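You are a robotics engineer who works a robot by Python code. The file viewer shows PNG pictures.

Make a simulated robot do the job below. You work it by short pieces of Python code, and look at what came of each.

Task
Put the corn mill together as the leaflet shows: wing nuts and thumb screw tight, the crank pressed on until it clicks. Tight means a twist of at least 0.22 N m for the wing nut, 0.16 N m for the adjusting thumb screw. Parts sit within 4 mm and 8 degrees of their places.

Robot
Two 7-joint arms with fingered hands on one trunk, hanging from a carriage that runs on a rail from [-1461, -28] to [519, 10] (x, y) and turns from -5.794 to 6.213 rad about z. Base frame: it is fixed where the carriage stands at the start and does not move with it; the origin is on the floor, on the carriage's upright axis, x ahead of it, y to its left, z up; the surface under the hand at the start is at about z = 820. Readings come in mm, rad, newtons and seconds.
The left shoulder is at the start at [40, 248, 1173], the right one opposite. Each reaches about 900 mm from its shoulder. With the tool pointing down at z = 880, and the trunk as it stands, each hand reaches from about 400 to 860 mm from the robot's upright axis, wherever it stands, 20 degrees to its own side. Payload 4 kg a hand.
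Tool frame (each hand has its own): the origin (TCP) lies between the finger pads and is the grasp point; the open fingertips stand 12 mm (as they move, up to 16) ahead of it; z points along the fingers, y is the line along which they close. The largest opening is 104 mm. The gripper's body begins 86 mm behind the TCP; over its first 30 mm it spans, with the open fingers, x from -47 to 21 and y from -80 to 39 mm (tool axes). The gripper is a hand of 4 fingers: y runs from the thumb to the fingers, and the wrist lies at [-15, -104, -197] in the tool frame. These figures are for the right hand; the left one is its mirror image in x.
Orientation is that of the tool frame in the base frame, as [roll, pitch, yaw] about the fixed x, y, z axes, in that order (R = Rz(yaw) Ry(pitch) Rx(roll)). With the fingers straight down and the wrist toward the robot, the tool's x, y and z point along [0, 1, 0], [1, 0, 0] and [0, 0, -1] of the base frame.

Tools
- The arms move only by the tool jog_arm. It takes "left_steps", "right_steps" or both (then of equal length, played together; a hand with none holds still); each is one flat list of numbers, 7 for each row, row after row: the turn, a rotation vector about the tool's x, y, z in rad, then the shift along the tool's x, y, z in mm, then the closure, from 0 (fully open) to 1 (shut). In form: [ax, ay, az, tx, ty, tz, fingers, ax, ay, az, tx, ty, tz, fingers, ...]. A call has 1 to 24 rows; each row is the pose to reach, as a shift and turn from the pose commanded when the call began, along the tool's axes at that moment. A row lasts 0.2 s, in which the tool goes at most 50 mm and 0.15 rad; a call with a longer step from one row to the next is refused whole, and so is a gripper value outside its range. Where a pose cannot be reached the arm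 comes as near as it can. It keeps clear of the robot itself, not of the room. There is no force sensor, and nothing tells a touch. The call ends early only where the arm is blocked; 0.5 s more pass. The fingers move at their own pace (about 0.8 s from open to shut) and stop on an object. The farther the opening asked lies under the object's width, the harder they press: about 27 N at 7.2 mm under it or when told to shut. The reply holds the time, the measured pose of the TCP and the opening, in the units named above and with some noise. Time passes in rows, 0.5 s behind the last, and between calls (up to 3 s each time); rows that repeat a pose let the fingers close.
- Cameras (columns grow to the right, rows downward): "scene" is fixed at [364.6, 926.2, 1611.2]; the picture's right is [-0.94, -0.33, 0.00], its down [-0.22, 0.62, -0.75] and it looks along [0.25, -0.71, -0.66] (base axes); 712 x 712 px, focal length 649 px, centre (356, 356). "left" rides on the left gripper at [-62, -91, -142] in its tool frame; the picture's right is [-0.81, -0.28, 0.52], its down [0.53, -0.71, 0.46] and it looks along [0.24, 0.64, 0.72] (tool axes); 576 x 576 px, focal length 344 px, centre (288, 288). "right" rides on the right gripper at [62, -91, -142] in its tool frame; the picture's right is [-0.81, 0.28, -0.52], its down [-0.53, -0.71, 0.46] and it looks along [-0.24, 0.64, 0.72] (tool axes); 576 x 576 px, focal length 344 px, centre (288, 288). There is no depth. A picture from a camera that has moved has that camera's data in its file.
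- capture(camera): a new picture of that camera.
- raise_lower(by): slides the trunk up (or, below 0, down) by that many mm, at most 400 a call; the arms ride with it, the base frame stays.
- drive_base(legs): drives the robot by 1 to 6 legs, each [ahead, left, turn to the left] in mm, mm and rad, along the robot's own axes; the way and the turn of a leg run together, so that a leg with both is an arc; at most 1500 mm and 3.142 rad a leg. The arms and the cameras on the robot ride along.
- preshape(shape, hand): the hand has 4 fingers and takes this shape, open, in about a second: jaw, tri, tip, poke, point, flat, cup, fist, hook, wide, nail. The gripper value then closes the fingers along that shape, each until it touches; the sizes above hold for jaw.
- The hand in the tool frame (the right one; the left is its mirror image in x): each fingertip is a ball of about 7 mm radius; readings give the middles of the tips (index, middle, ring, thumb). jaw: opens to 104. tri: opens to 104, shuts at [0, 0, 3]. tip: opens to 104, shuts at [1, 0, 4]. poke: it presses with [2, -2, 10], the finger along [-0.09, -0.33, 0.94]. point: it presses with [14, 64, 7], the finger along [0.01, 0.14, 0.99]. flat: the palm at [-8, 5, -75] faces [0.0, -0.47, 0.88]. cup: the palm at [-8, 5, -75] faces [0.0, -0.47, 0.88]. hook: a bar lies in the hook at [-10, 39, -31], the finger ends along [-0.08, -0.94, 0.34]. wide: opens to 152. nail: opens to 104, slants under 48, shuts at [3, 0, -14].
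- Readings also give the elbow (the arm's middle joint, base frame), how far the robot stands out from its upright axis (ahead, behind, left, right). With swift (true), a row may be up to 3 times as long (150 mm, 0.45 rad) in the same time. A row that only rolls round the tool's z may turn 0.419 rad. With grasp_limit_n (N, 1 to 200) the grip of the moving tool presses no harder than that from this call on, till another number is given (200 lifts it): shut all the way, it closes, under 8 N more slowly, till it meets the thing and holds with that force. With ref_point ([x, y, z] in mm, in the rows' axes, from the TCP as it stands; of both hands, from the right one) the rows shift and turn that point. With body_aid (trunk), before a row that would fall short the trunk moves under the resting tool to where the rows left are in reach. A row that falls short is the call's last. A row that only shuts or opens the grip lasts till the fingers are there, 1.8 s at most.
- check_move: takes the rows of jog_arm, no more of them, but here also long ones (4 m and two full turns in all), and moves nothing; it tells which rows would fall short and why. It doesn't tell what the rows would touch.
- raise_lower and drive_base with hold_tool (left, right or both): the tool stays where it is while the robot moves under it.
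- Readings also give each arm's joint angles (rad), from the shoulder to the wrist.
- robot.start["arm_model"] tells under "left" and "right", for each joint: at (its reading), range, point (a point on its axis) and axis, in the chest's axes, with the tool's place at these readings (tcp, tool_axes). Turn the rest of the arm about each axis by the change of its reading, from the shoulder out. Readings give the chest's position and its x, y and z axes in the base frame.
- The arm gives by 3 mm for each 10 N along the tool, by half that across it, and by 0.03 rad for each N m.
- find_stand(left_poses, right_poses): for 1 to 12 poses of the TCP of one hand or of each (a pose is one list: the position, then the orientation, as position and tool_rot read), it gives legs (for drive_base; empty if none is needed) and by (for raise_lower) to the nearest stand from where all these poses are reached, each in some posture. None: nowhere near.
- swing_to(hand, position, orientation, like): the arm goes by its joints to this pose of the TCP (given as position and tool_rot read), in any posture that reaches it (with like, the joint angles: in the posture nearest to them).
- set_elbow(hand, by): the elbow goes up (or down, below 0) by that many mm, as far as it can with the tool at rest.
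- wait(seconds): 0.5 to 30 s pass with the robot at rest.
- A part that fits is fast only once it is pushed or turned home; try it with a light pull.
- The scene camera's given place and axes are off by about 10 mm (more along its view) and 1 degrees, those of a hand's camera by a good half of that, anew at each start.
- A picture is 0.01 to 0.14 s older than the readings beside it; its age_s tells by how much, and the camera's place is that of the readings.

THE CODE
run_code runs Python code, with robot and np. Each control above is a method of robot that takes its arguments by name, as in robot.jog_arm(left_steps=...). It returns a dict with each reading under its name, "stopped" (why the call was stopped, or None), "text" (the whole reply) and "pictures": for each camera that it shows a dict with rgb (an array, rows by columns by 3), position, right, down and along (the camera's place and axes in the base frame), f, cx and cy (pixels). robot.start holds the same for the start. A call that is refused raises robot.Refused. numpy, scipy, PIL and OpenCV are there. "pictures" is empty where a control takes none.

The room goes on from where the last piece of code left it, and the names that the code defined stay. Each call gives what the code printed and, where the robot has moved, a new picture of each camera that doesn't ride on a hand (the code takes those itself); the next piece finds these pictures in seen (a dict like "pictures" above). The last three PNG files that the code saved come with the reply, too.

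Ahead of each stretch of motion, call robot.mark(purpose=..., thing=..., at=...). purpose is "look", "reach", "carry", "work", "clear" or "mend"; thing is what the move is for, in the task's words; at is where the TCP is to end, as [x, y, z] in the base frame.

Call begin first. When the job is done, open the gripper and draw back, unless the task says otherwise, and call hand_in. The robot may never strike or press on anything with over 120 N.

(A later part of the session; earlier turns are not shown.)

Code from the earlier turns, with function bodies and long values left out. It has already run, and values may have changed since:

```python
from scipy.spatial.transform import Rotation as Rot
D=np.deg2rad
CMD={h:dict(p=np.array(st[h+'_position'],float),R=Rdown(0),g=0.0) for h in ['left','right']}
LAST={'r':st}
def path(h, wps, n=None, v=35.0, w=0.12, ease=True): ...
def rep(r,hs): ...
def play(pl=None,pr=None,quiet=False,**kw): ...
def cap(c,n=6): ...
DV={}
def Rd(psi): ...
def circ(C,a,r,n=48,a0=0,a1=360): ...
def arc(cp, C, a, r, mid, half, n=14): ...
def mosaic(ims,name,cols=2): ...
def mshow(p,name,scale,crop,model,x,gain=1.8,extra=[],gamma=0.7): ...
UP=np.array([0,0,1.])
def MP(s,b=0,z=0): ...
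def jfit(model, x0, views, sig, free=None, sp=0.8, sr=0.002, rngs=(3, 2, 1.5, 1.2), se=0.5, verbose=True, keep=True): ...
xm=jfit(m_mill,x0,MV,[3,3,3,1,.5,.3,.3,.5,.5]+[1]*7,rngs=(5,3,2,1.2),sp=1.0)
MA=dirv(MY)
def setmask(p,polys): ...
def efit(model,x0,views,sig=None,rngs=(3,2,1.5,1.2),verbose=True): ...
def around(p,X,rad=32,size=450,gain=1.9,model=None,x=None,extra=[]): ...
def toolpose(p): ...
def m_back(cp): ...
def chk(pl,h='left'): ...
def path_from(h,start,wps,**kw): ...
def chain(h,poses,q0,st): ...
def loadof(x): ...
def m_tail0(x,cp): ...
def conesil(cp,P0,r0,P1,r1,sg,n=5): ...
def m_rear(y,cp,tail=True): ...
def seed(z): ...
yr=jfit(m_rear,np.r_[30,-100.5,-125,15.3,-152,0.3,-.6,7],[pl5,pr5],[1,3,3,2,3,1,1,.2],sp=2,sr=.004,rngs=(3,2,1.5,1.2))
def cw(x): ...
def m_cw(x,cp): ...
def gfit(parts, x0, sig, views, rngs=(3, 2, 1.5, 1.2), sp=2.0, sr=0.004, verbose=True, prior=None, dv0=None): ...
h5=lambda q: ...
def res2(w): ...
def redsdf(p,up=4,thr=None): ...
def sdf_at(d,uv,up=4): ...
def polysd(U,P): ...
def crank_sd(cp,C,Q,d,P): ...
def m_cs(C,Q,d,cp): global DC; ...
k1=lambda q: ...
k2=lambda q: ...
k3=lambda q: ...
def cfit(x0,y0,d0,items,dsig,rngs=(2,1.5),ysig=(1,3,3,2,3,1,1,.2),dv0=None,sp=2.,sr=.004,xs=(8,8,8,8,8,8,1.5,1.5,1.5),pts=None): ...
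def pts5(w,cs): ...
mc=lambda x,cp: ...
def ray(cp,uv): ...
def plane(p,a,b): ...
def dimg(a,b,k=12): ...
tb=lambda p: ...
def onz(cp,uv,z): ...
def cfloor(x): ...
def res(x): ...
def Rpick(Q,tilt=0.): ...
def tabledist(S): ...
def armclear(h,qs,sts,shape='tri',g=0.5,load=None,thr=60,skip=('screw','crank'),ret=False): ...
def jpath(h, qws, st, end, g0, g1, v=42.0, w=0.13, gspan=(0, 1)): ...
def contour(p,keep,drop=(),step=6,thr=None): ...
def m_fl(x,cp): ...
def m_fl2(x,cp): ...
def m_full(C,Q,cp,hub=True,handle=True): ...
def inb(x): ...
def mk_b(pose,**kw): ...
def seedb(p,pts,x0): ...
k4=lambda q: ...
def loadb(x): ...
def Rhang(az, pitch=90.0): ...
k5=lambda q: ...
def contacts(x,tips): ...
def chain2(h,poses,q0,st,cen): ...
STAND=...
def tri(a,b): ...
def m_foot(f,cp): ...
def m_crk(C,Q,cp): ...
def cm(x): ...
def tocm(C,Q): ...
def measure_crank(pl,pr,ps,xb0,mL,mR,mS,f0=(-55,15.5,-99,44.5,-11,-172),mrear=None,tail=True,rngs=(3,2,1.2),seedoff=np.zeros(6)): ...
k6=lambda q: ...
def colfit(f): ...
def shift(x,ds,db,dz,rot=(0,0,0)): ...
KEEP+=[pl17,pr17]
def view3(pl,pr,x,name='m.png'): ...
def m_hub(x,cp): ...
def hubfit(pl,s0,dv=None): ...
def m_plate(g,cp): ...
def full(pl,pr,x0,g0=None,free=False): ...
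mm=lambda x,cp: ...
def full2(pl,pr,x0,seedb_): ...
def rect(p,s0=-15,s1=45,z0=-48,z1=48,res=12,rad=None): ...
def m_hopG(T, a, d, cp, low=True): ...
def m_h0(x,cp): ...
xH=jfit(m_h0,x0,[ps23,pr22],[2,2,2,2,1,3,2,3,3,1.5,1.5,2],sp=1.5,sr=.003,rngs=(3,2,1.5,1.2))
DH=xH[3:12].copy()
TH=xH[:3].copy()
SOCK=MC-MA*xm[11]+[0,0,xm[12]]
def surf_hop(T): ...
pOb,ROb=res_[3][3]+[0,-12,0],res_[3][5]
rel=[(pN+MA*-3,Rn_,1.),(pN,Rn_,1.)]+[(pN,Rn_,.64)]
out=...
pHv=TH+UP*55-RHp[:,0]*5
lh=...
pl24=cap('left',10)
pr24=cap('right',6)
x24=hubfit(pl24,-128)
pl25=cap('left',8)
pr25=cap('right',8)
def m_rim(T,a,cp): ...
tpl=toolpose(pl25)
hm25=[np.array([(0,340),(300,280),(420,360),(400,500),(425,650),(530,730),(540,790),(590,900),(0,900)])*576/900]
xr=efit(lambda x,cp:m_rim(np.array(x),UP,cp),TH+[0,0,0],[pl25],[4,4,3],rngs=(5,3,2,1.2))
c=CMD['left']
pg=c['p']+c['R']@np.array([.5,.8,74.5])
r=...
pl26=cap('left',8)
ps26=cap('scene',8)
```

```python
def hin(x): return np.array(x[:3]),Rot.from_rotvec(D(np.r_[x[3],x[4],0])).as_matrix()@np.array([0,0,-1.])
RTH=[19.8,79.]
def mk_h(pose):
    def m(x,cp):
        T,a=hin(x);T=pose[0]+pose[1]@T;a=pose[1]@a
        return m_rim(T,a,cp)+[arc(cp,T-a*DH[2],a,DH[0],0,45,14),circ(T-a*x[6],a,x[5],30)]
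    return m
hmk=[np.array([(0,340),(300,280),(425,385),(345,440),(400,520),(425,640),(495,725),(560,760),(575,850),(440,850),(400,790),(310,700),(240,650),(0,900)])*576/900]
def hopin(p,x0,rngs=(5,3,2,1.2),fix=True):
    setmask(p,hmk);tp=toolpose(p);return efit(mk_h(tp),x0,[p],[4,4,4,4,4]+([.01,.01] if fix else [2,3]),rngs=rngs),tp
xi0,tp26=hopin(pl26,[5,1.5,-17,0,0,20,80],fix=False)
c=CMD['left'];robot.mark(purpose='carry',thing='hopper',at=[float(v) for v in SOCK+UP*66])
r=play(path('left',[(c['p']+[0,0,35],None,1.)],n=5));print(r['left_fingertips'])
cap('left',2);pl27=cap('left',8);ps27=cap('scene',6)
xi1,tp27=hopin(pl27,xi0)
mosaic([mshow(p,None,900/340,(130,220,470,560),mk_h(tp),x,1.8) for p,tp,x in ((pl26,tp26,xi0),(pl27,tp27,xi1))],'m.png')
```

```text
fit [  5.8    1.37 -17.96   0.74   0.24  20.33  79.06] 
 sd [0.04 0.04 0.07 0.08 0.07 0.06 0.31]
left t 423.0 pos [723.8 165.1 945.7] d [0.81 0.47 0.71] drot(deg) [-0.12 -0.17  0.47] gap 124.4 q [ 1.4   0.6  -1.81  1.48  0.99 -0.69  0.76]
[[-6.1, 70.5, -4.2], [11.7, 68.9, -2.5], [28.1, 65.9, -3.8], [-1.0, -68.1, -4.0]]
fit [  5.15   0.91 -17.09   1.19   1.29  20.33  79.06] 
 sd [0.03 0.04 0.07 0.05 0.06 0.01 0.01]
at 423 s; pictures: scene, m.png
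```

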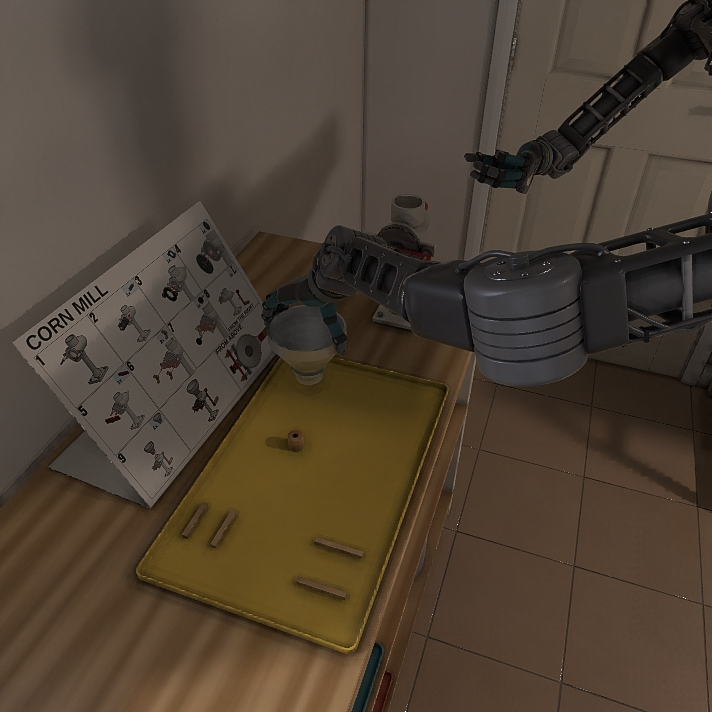

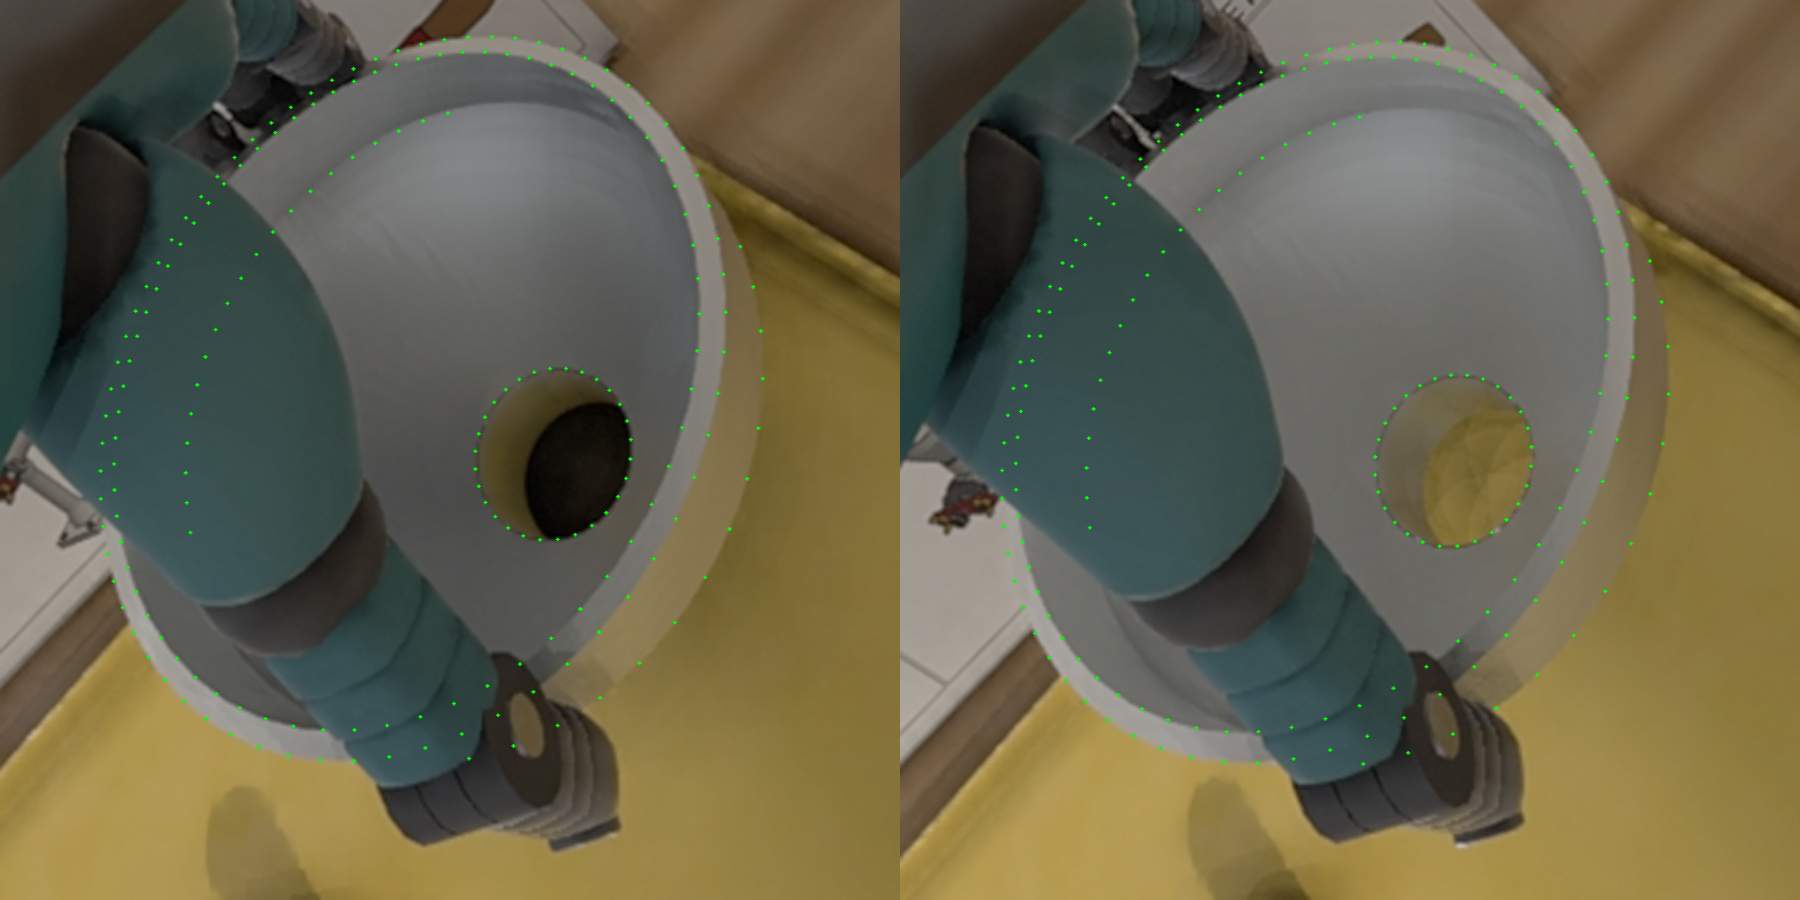

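```python
Ti,ai=hin(xi1);Rs0=Rd(-30);aw=Rs0@ai;ax=np.cross(aw,UP);Rsock=Rot.from_rotvec(ax).as_matrix()@Rs0
pS=SOCK+UP*(10+DH[7])-Rsock@Ti-[0.8,0,1.]
HOP=np.array([np.r_[Ti-ai*t+np.array([np.cos(a),np.sin(a),0])*(r_-5),6] for t,r_ in ((5,64),(18,64),(45,47),(80,30),(100,24)) for a in np.linspace(0,6.28,24)])
ql=np.array(LAST['r']['left_joint angles'])
lp=path('left',[((715,148,1085),Rd(-22),1),((680,30,1190),Rd(-26),1),(pS+[4,16,20],Rsock,1),(pS,Rsock,1)],v=26,w=.08)
q3=chain('left',lp,ql,STAND);print(len(lp));armclear('left',q3[:-3],[STAND]*len(q3),'jaw',-.2,load=HOP,thr=80,skip=('screw','hopfin','hophov','hopper'))
if chk(lp,'left'):
    r=play(lp);print(r['left_fingertips'])
    cap('left',2);cap('right',2);pl28=cap('left',8);pr28=cap('right',12);ps28=cap('scene',12)
    xi2,tp28=hopin(pl28,xi1)
    T_,a_=hin(xi2);Tw=tp28[0]+tp28[1]@T_;aw=tp28[1]@a_;print('spigot - socket',Tw-aw*DH[7]-SOCK,'tilt',np.rad2deg(aw[:2]))
    mh_=lambda x,cp:m_hopG(Tw,aw,DH,cp)+m_back(cp)
    mosaic([around(pr28,SOCK+UP*25,rad=75,size=900,gain=1.4,model=mh_),around(ps28,SOCK+UP*35,rad=90,size=900,gain=2.4,model=mh_),mshow(pl28,None,900/340,(130,220,470,560),mk_h(tp28),xi2,1.8)],'m.png')
```

```text
err 0.0 margin 0.53 q [ 1.6   0.13 -1.5   1.54  1.11 -1.18  0.88] elbow [ 440.  292. 1331.] min|q6| 0.75
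20
   {('mill', 'load'): (31, 16), ('table', 'load'): (47, 0), ('nut1', 'load'): (77, 14), ('knob', 'load'): (79, 14)} of 17
    every row is in reach
left t 427.4 pos [ 641.3 -111.1 1164.7] d [ 1.26 -0.17  0.35] drot(deg) [ 0.   -0.52  0.18] gap 124.9 q [ 1.74  0.13 -1.66  1.55  1.22 -1.06  0.96]
[[-6.1, 70.5, -4.2], [11.2, 67.9, -1.2], [27.0, 65.6, -2.9], [-1.0, -68.1, -4.0]]
fit [  5.39   0.99 -17.2    1.29  -2.14  20.34  79.06] 
 sd [0.03 0.04 0.07 0.05 0.06 0.01 0.01]
spigot - socket [-1.56 -5.54 10.12] tilt [1.42 2.92]
at 427 s; pictures: scene, m.png
```

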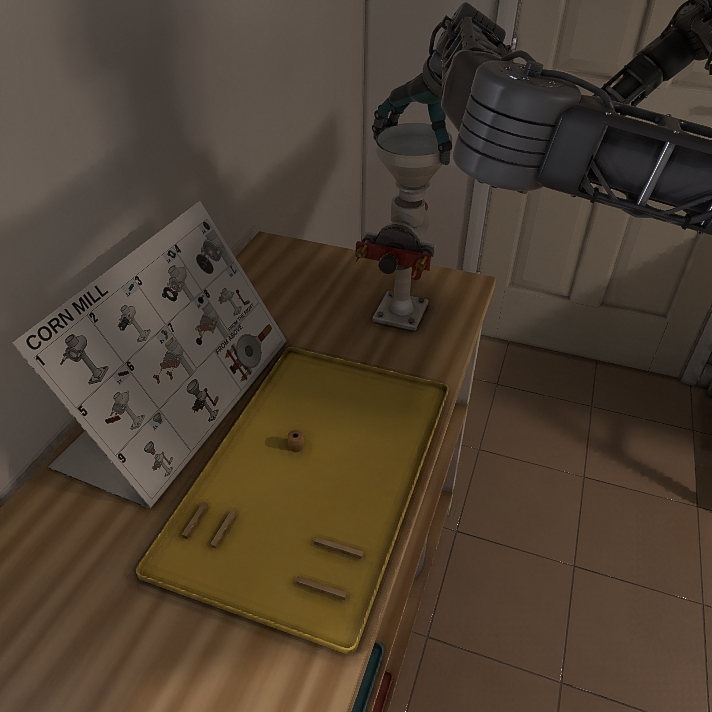

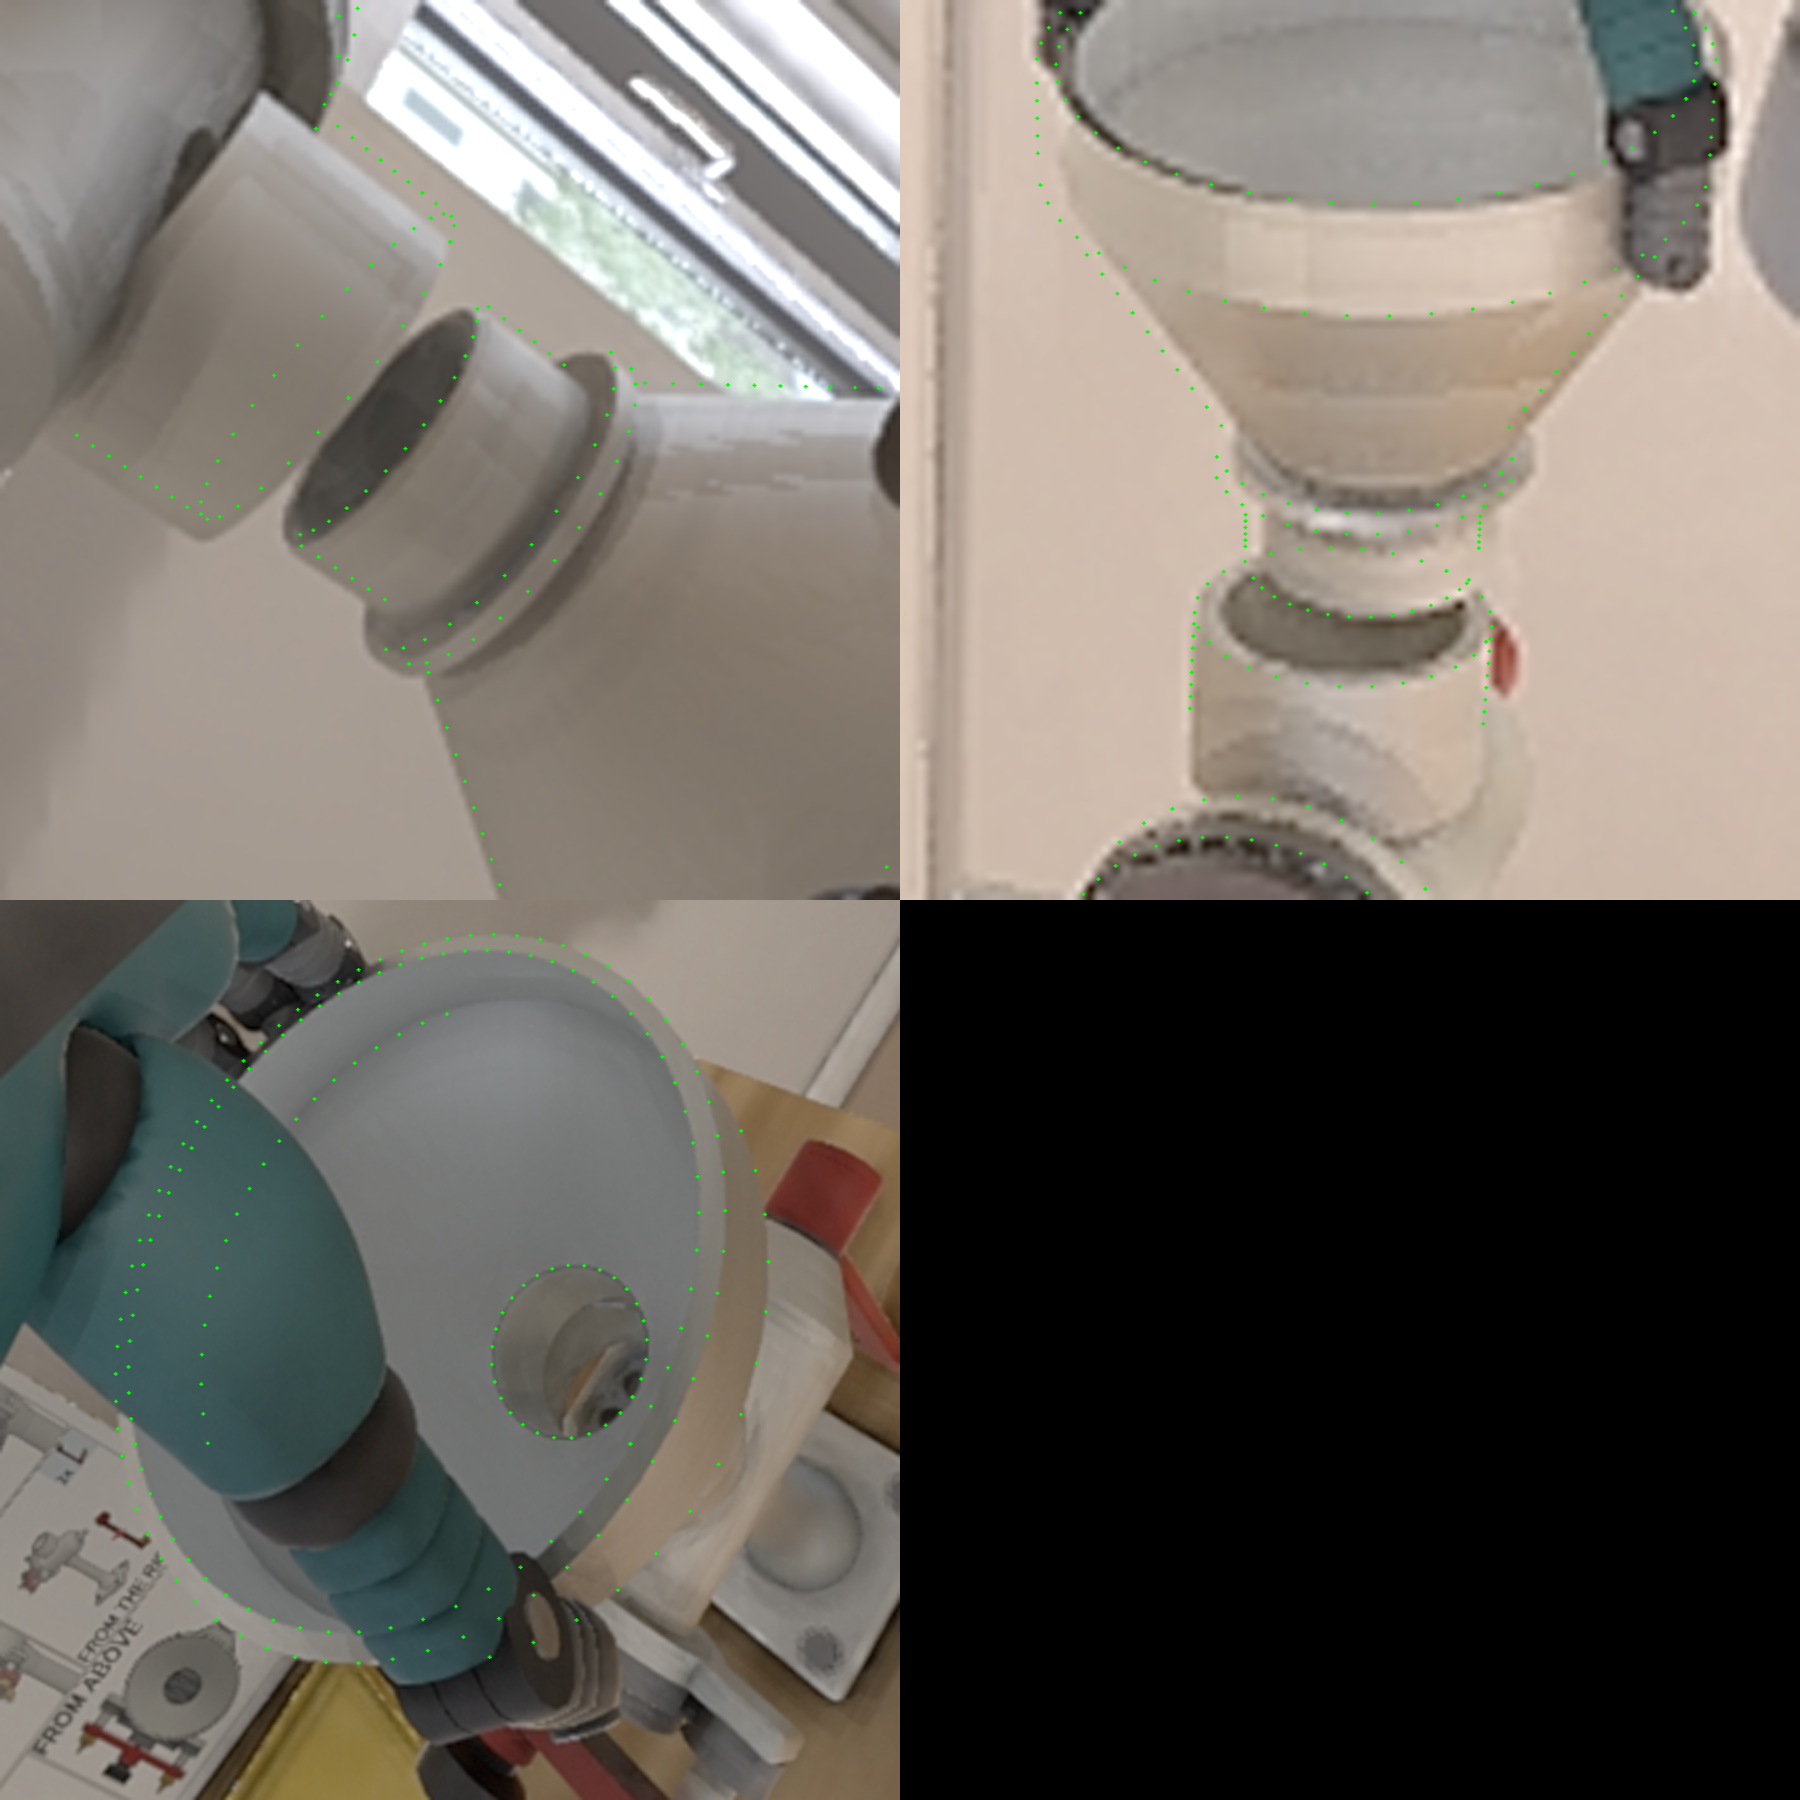

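```python
def hw(x):
    a=np.r_[D(x[3]),D(x[4]),1.];a/=np.linalg.norm(a);return SOCK+x[:3]+a*DH[7],a
def m_hw(x,cp):
    T,a=hw(x)
    if cp['cam']=='left': return m_rim(T,a,cp)+[arc(cp,T-a*DH[2],a,DH[0],0,45,14),circ(T-a*79.06,a,20.33,30)]
    o=m_hopG(T,a,DH,cp)
    if cp['cam']=='scene': o=o[:-4]+[arc(cp,T-a*DH[7],a,DH[6]-.5,0,55,12)]
    return o
def m_sock(x,cp):
    ro,ri=xm[13],xm[14]
    if cp['cam']=='left': return m_rear(yr,cp,False)[4:8]+m_hub(x24,cp)[:3]
    if cp['cam']=='scene': return []
    o=m_rear(yr,cp,False);return o[:3]+[arc(cp,MP(yr[1],0,0),MA,yr[0],0,100,24),arc(cp,MP(yr[2],0,0),MA,yr[3],0,100,18),o[5]]
rmk=[np.array([(262,270),(360,180),(576,180),(576,576),(300,480),(245,430),(250,390),(290,370),(265,330)])]
smk=[np.array([(425,120),(470,120),(470,175),(436,170)]),np.array([(365,90),(430,90),(430,128),(385,140),(365,140)])]
def hopfit(pl,pr,ps,x0,dvr,dvl=None,rngs=(4,3,2,1.2)):
    DV[id(pr)]=np.array(dvr,float);KEEP.append(pr)
    setmask(pr,rmk);jfit(lambda x,cp:m_sock(x,cp),[0.],[pr],[1],sp=2.5,sr=.005,rngs=(5,4,3,2,1.2),verbose=False)
    tp=toolpose(pl);DV.pop(id(pl),None);setmask(pl,hmk);xi=efit(mk_h(tp),xi2,[pl],[4,4,4,4,4,.01,.01],rngs=(6,4,3,2,1.2),verbose=False)
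    T_,a_=hin(xi);aw=tp[1]@a_;xl=np.r_[tp[0]+tp[1]@T_-aw*DH[7]-SOCK,np.rad2deg(aw[:2])];print('in hand',xi[:5],'left alone',xl)
    x=gfit([(m_hw,{id(pr):rmk,id(ps):smk}),(m_sock,{id(pr):rmk})],xl+x0,[5,5,5,3,3],[pr,ps],rngs=rngs,sp=2.5,sr=.004)
    mm=lambda x,cp:m_hw(x,cp)+(m_sock(x,cp) if cp['cam']!='scene' else m_back(cp))
    mosaic([around(pr,SOCK+UP*15,rad=85,size=900,gain=1.4,model=mm,x=x),around(ps,SOCK+UP*35,rad=90,size=900,gain=2.4,model=mm,x=x)],'m.png')
    return x,xl,xi
xw28,xl28,_=hopfit(pl28,pr28,ps28,np.r_[-3.5,1.5,0,0,0],np.r_[0,0,0,-2,2,0])
```

```text
in hand [  5.39   0.99 -17.2    1.3   -2.14] left alone [-1.57 -5.52 10.12  1.42  2.91]
  dv right [ 0.18  6.76 -2.08] [-3.47 -0.1  -0.19]
fit [ -3.36 -12.42   7.67   1.37   3.49] 
 sd [0.2  0.46 0.18 0.16 0.12] cost 70
at 427 s; pictures: m.png
```

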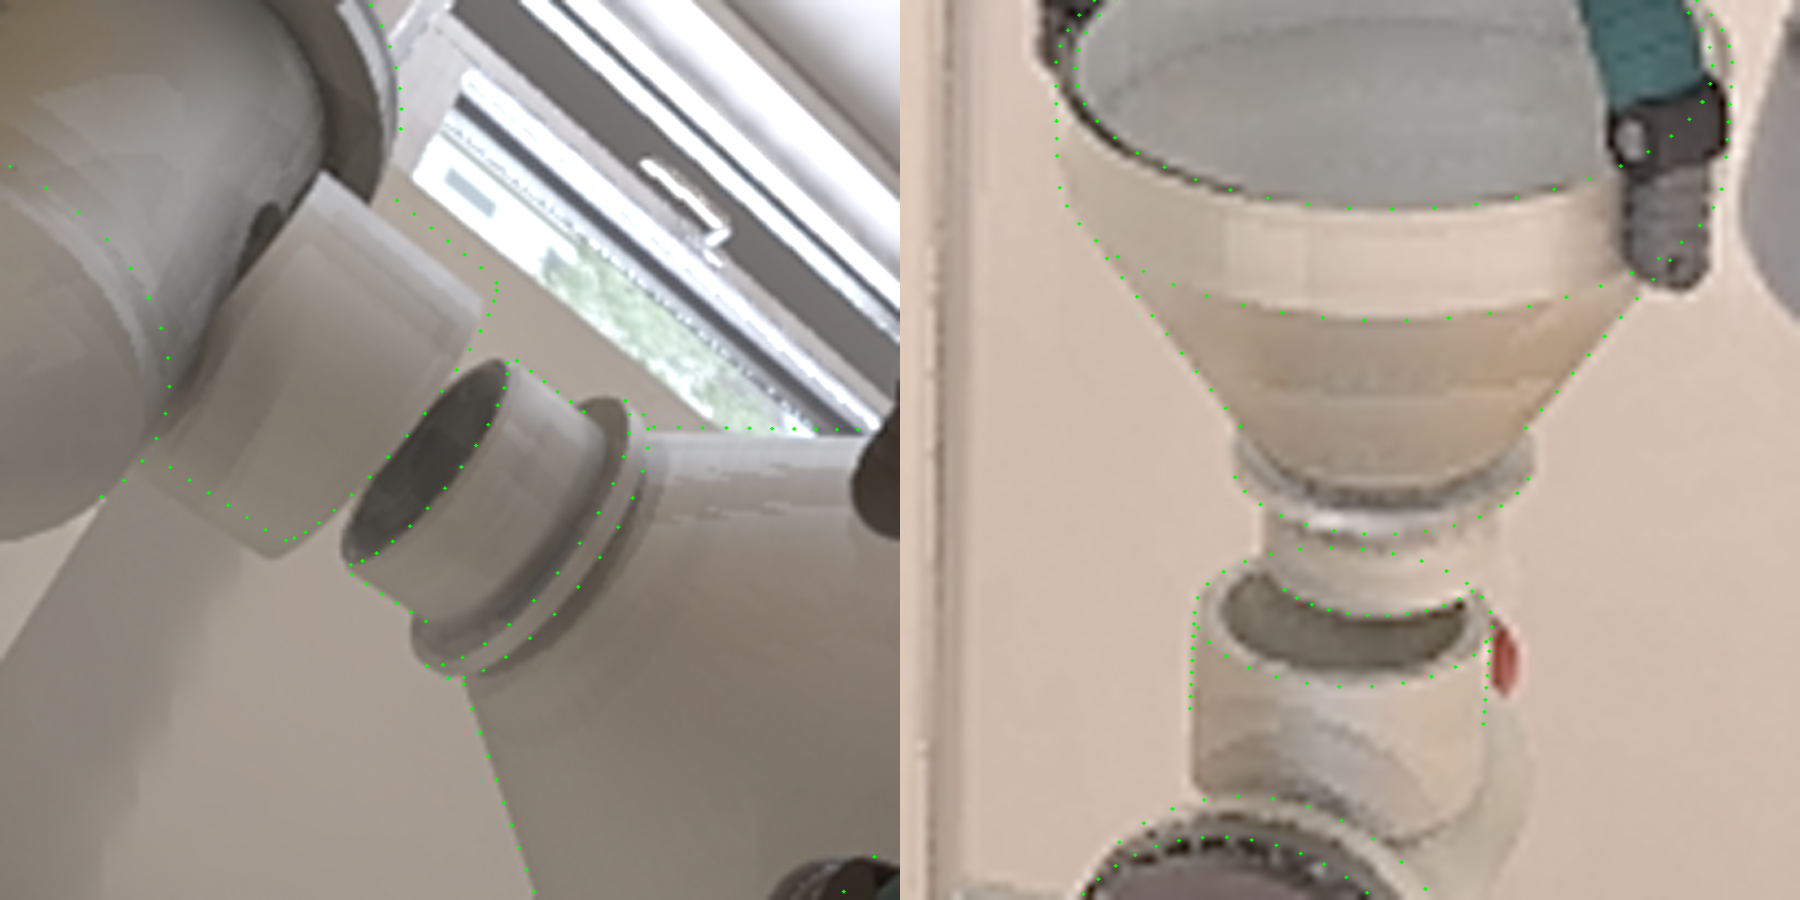

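```python
xw28,xl28,_=hopfit(pl28,pr28,ps28,np.r_[-3.8,-2,-.5,0,0],np.r_[0,.0068,-.002,-.7,-3.5,-.2])
```

```text
in hand [  5.39   0.99 -17.2    1.3   -2.14] left alone [-1.57 -5.52 10.12  1.42  2.91]
  dv right [ 1.15  3.21 -2.31] [-0.1  -2.97  1.4 ]
fit [-4.78 -7.16  9.37  1.41  2.67] 
 sd [0.2  0.36 0.14 0.14 0.11] cost 67
at 427 s; pictures: m.png
```

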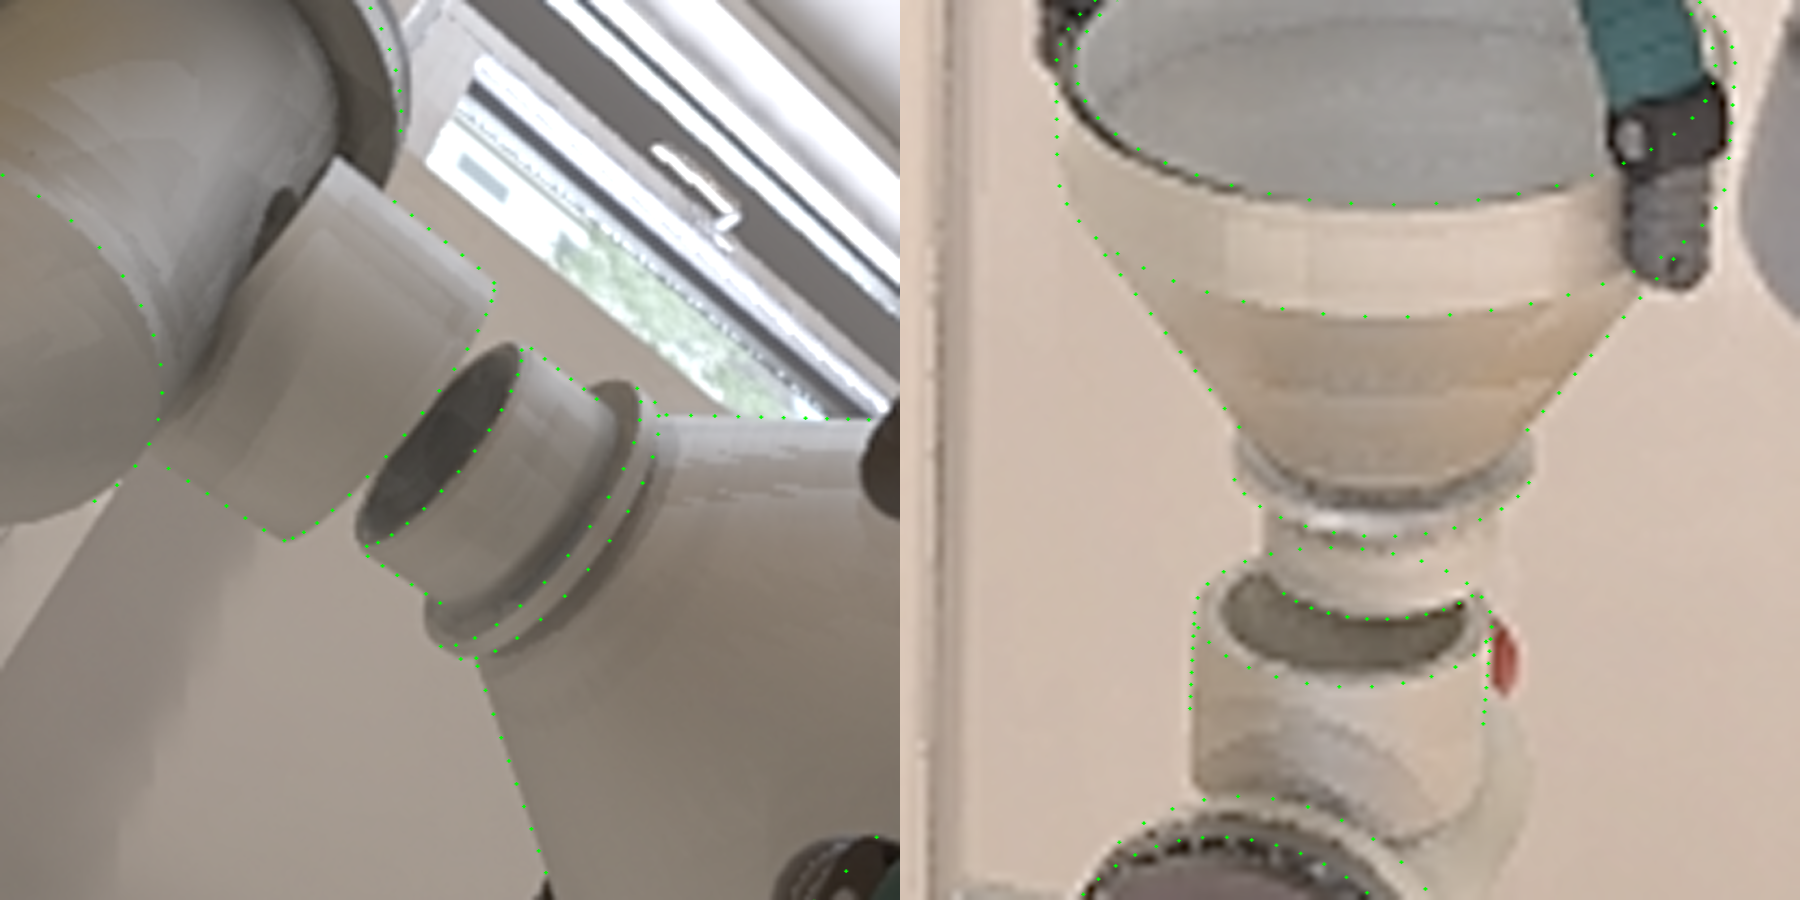

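```python
def hopmove(x,dz,kr=1.,kt=.9):
    T,a=hw(x);c=CMD['left'];Q=Rot.from_rotvec(np.cross(a,UP)*kr).as_matrix()
    d=np.r_[(SOCK-T)[:2]*kt,dz];return T+Q@(c['p']-T)+d,Q@c['R']
p_,R_=hopmove(xw28,-5,kr=.6)
r=play(path('left',[(p_,R_,1.)],n=5));print(r['left_fingertips'])
cap('left',2);cap('right',2);pl29=cap('left',8);pr29=cap('right',12);ps29=cap('scene',12)
xw29,xl29,xi3=hopfit(pl29,pr29,ps29,xw28-xl28,DV[id(pr28)])
```

```text
left t 428.6 pos [ 643.5 -109.3 1160.1] d [ 1.23 -0.9   0.84] drot(deg) [-0.02 -0.39  0.28] gap 124.9 q [ 1.74  0.12 -1.67  1.54  1.2  -1.07  0.95]
[[-6.0, 69.1, -4.0], [11.2, 67.9, -1.2], [27.0, 65.6, -2.9], [0.1, -68.0, -3.8]]
in hand [  5.67   0.79 -17.12   1.33  -2.3 ] left alone [ 2.07 -0.91  4.62  0.75  1.47]
  dv right [ 0.9   2.04 -3.38] [-0.03 -3.1   1.6 ]
fit [-0.77 -1.28  4.45  0.69  0.97] 
 sd [0.2  0.35 0.14 0.13 0.11] cost 70
at 429 s; pictures: scene, m.png
```

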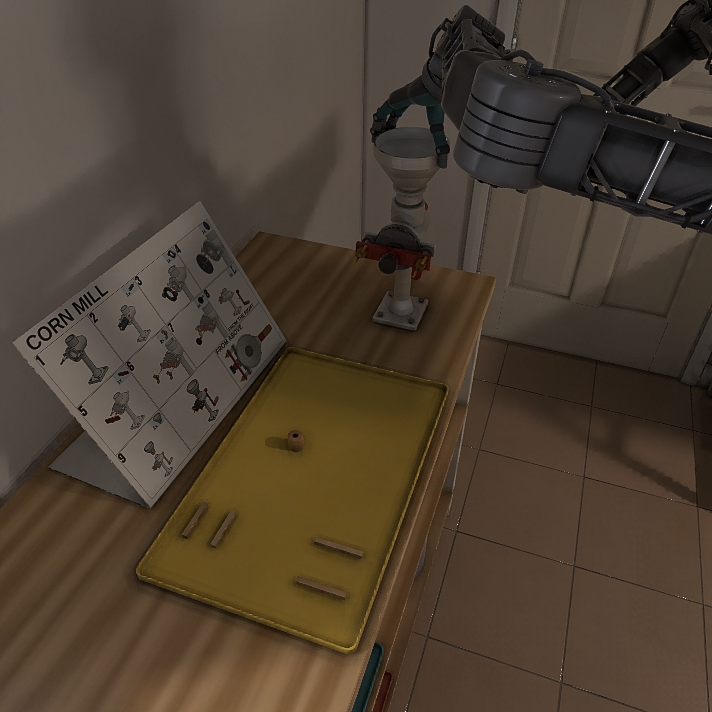

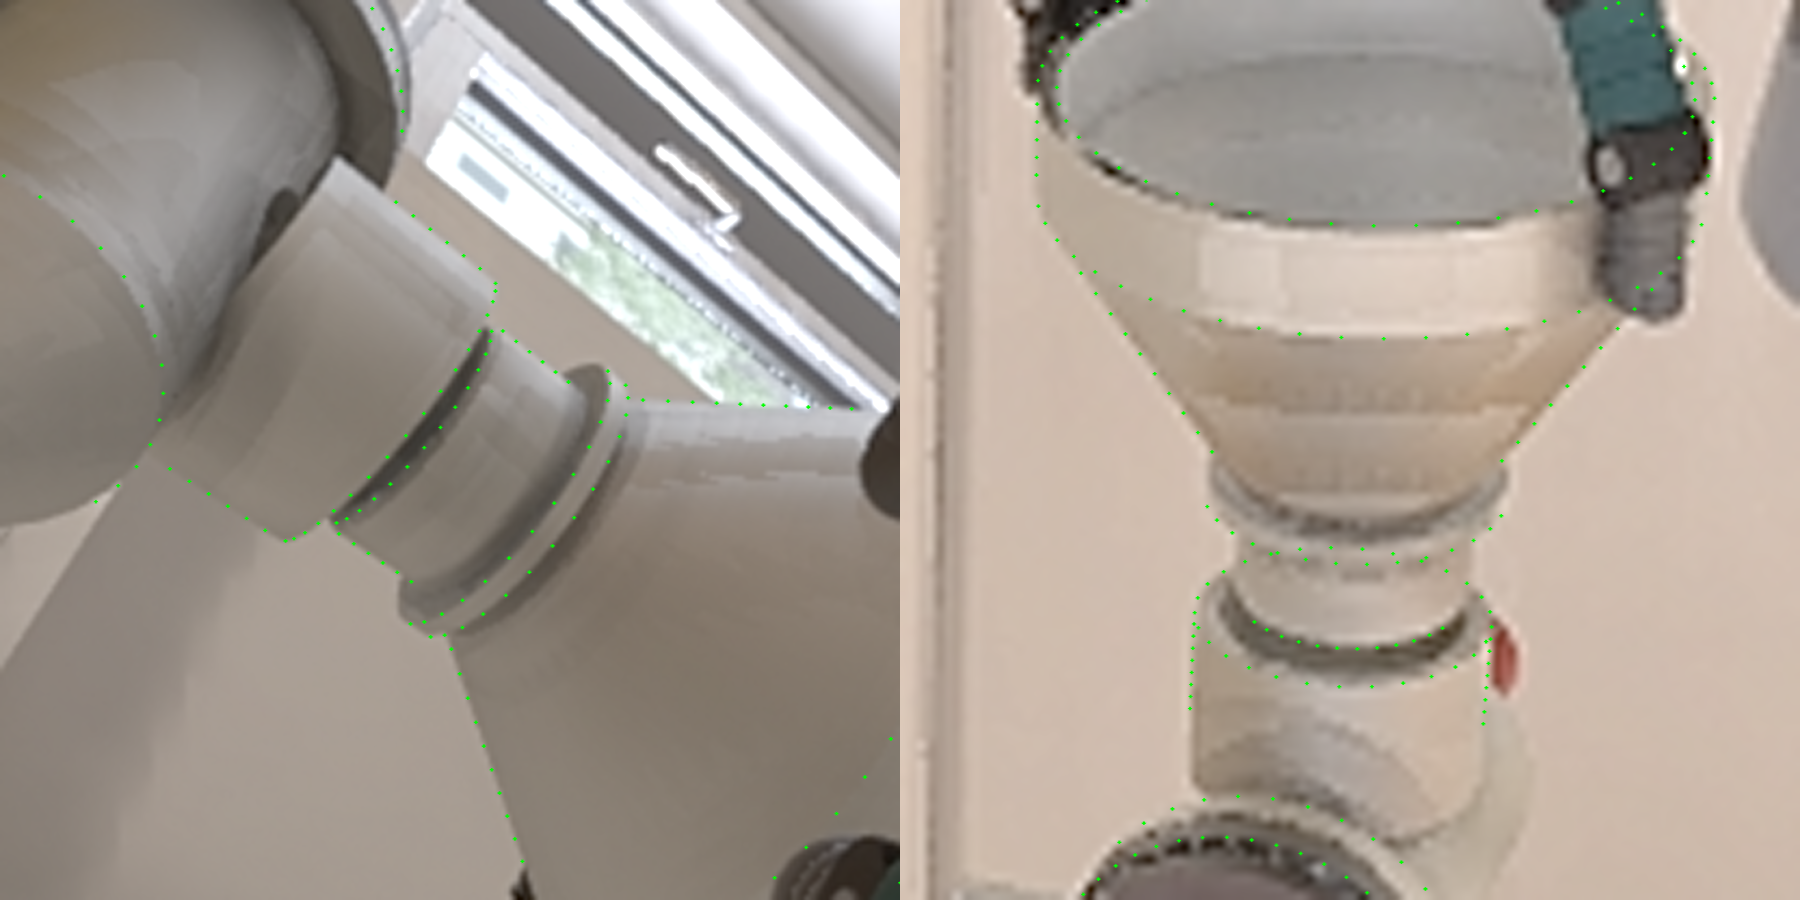

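```python
p_,R_=hopmove(xw29,-1.5,kr=.7,kt=.3)
r=play(path('left',[(p_,R_,1.)],n=2)+path_from('left',(p_,R_,1.),[(p_-UP*11,R_,1.)],n=5));print(r['left_fingertips'])
cap('left',2);cap('right',2);pl30=cap('left',6);pr30=cap('right',8);ps30=cap('scene',8)
tp=toolpose(pl30);setmask(pl30,hmk);xi4=efit(mk_h(tp),xi3,[pl30],[4,4,4,4,4,.01,.01],rngs=(6,4,3,2,1.2))
lag=r['left_position'][2]-CMD['left']['p'][2]
if abs(xi4[2]-xi3[2])<1 and lag<3 and np.abs(xi4[3:5]-xi3[3:5]).max()<2.5:
    r=play(path('left',[(CMD['left']['p']-UP*17.5,None,1.)],n=7));print(r['left_fingertips'])
    cap('left',2);cap('right',2);pl30=cap('left',6);pr30=cap('right',8);ps30=cap('scene',8)
    tp=toolpose(pl30);setmask(pl30,hmk);xi4=efit(mk_h(tp),xi3,[pl30],[4,4,4,4,4,.01,.01],rngs=(6,4,3,2,1.2))
DV[id(pr30)]=DV[id(pr29)].copy();KEEP.append(pr30)
xs0=np.array([0,0,-22.,0,0]);mm=lambda x,cp:m_hw(x,cp)[:-3]
mosaic([around(pr30,SOCK+UP*15,rad=85,size=900,gain=1.4,model=mm,x=xs0),around(ps30,SOCK+UP*35,rad=90,size=900,gain=2.4)],'m.png')
```

```text
left t 430.3 pos [ 644.6 -108.  1148.1] d [2.34 0.35 1.38] drot(deg) [ 0.11 -0.1   0.29] gap 125.0 q [ 1.73  0.11 -1.69  1.54  1.18 -1.06  0.97]
[[-6.0, 69.1, -4.0], [11.2, 67.9, -1.2], [27.0, 65.6, -2.9], [0.1, -68.0, -3.8]]
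fit [  5.59   0.86 -17.12   1.38  -2.15  20.35  79.05] 
 sd [0.04 0.04 0.07 0.05 0.06 0.01 0.01]
left t 431.8 pos [ 645.4 -109.8 1133.9] d [ 3.14 -1.45  4.68] drot(deg) [-0.03 -0.23  0.22] gap 124.7 q [ 1.73  0.1  -1.72  1.54  1.17 -1.04  0.99]
[[-6.0, 69.1, -4.0], [11.2, 67.9, -1.2], [27.0, 65.6, -2.9], [0.1, -68.0, -3.8]]
fit [  5.62   0.7  -17.31   1.57  -1.29  20.34  79.05] 
 sd [0.03 0.04 0.07 0.05 0.06 0.01 0.01]
at 432 s; pictures: scene, m.png
```

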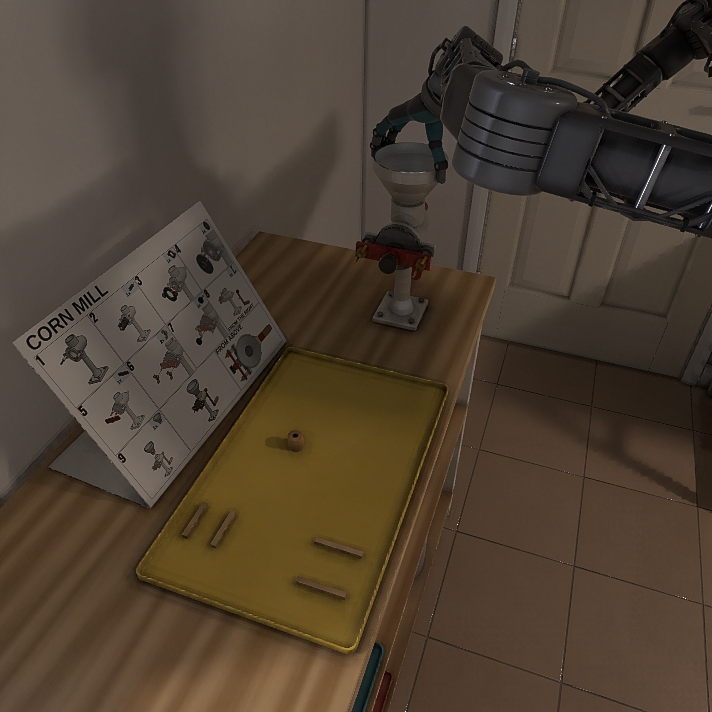

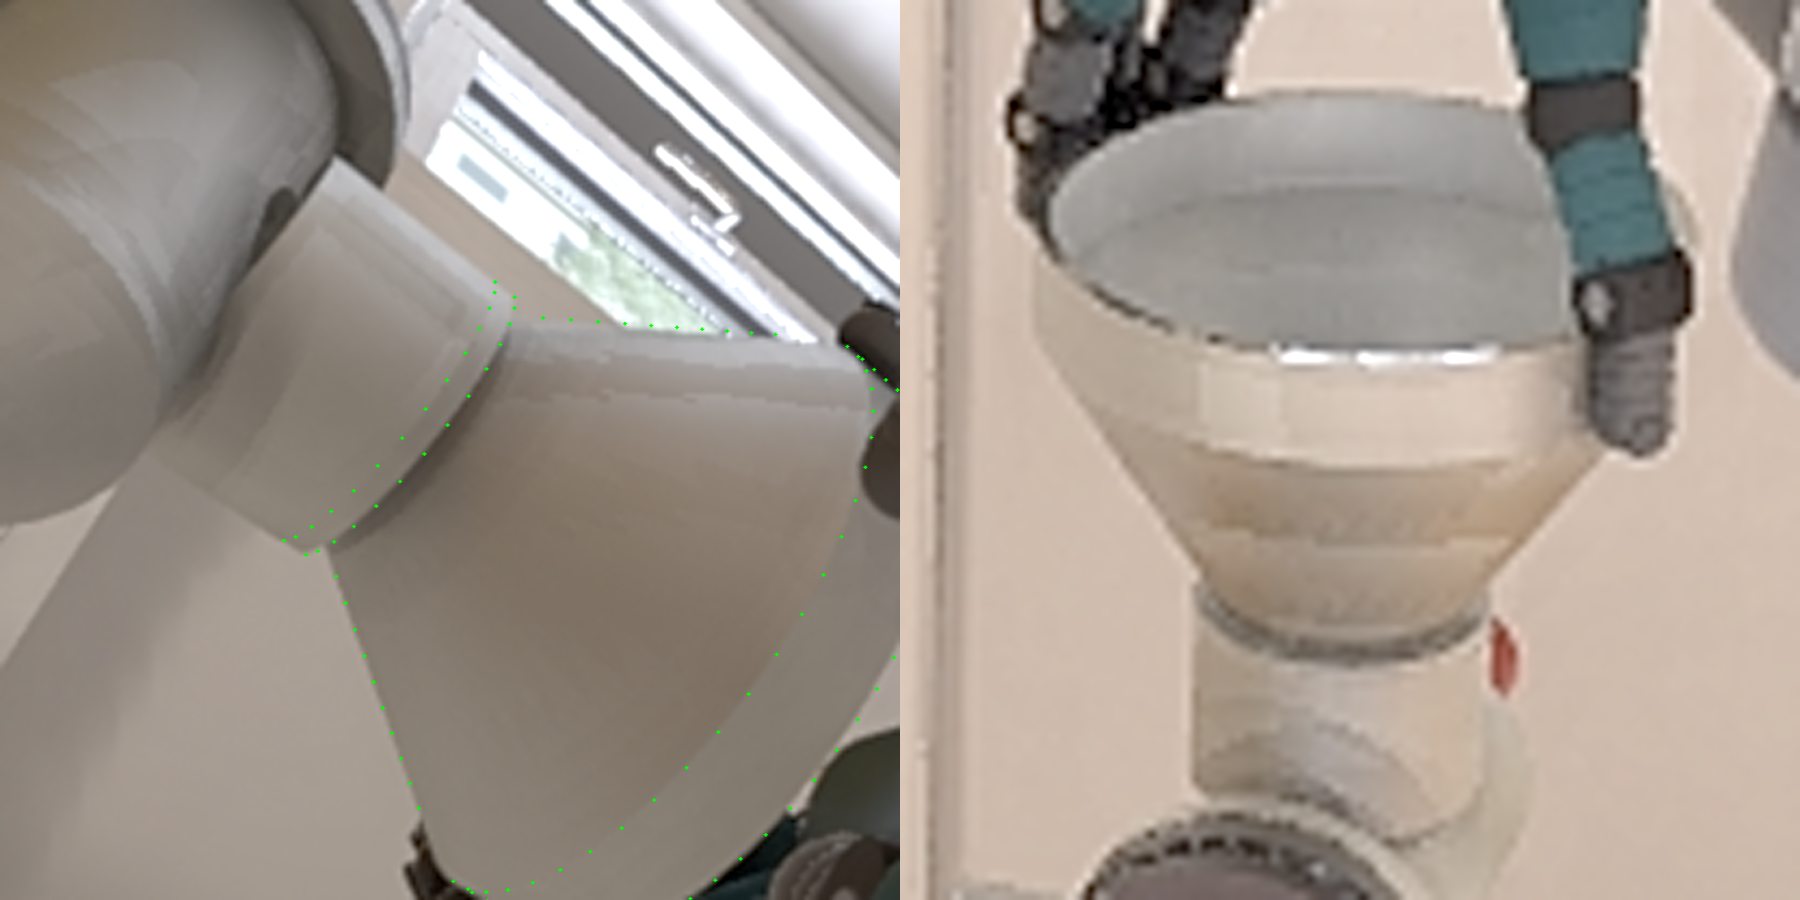

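```python
c=CMD['left'];p0=c['p']+[1,-.5,2.5];pE=np.array([465.,90,1245]);RE=Rd(-24)
relL=[(p0,c['R'],1.),(p0,c['R'],0.)]
outL=path_from('left',relL[-1],[(p0+[0,0,45],c['R'],0.),(p0+[-45,45,95],c['R'],0.),(pE,RE,0.)],v=30,w=.1)
ql=np.array(LAST['r']['left_joint angles']);q3=chain('left',outL,ql,STAND);armclear('left',q3[4:],[STAND]*len(q3),'jaw',-.48,thr=70,skip=('screw','hophov','hopper'))
cr_=CMD['right'];outR=path('right',[(cr_['p']+[-45,-55,0],None,0.)],n=len(outL))
q2=chain('right',outR,LAST['r']['right_joint angles'],STAND);armclear('right',q2,[STAND]*len(q2),'tri',0.3,thr=90,skip=('screw','hophov','hopper'))
if chk(relL+outL,'left') and chk(outR,'right'):
    robot.mark(purpose='clear',thing='hopper',at=[float(v) for v in pE])
    r=play(relL);print(r['left_fingertips'])
    if r['left_finger_gap']>146:
        r=play(outL,outR)
cap('left',2);cap('right',2);plF=cap('left',12);prF=cap('right',12);psF=cap('scene',16)
mosaic([mshow(plF,None,900/576,(0,0,576,576),None,None,1.6),mshow(prF,None,900/576,(0,0,576,576),None,None,1.4),mshow(psF,None,900/220,(295,125,515,345),None,None,2.3)],'m.png')
```

```text
err 0.0 margin 0.12 q [ 1.91  0.84 -1.46  2.39  1.42 -1.34  1.12] elbow [ 320.  493. 1404.] min|q6| 1.09
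   {} of 9
   err 0.0 margin 0.38 q [-0.28  1.82 -0.73  2.07 -2.35 -1.25  1.68] elbow [ 226. -557. 1371.] min|q6| 0.96
   {('hopfin', 'fingers'): (67, 0)} of 13
    every row is in reach
    every row is in reach
left t 433.2 pos [ 645.8 -109.3 1133.7] d [ 2.54 -0.45  1.98] drot(deg) [-0.08 -0.2   0.22] gap 151.9 q [ 1.73  0.1  -1.72  1.53  1.17 -1.04  0.98]
[[-6.5, 82.3, -14.1], [10.3, 82.6, -13.5], [28.2, 84.8, -17.1], [0.9, -84.8, -15.6]]
left t 436.3 pos [ 465.    89.3 1245.1] d [-0.  -0.7  0.1] drot(deg) [-0.28 -0.35  0.18] gap 151.9 q [ 1.97  0.84 -1.51  2.4   1.43 -1.31  1.14]
right t 436.3 pos [ 513.1 -280.3 1104.9] d [ 3.16 -1.81  0.41] drot(deg) [-0.03  0.16  0.01] gap 98.2 q [-0.31  1.83 -0.71  2.06 -2.34 -1.26  1.68]
at 446 s; pictures: scene, m.png
```

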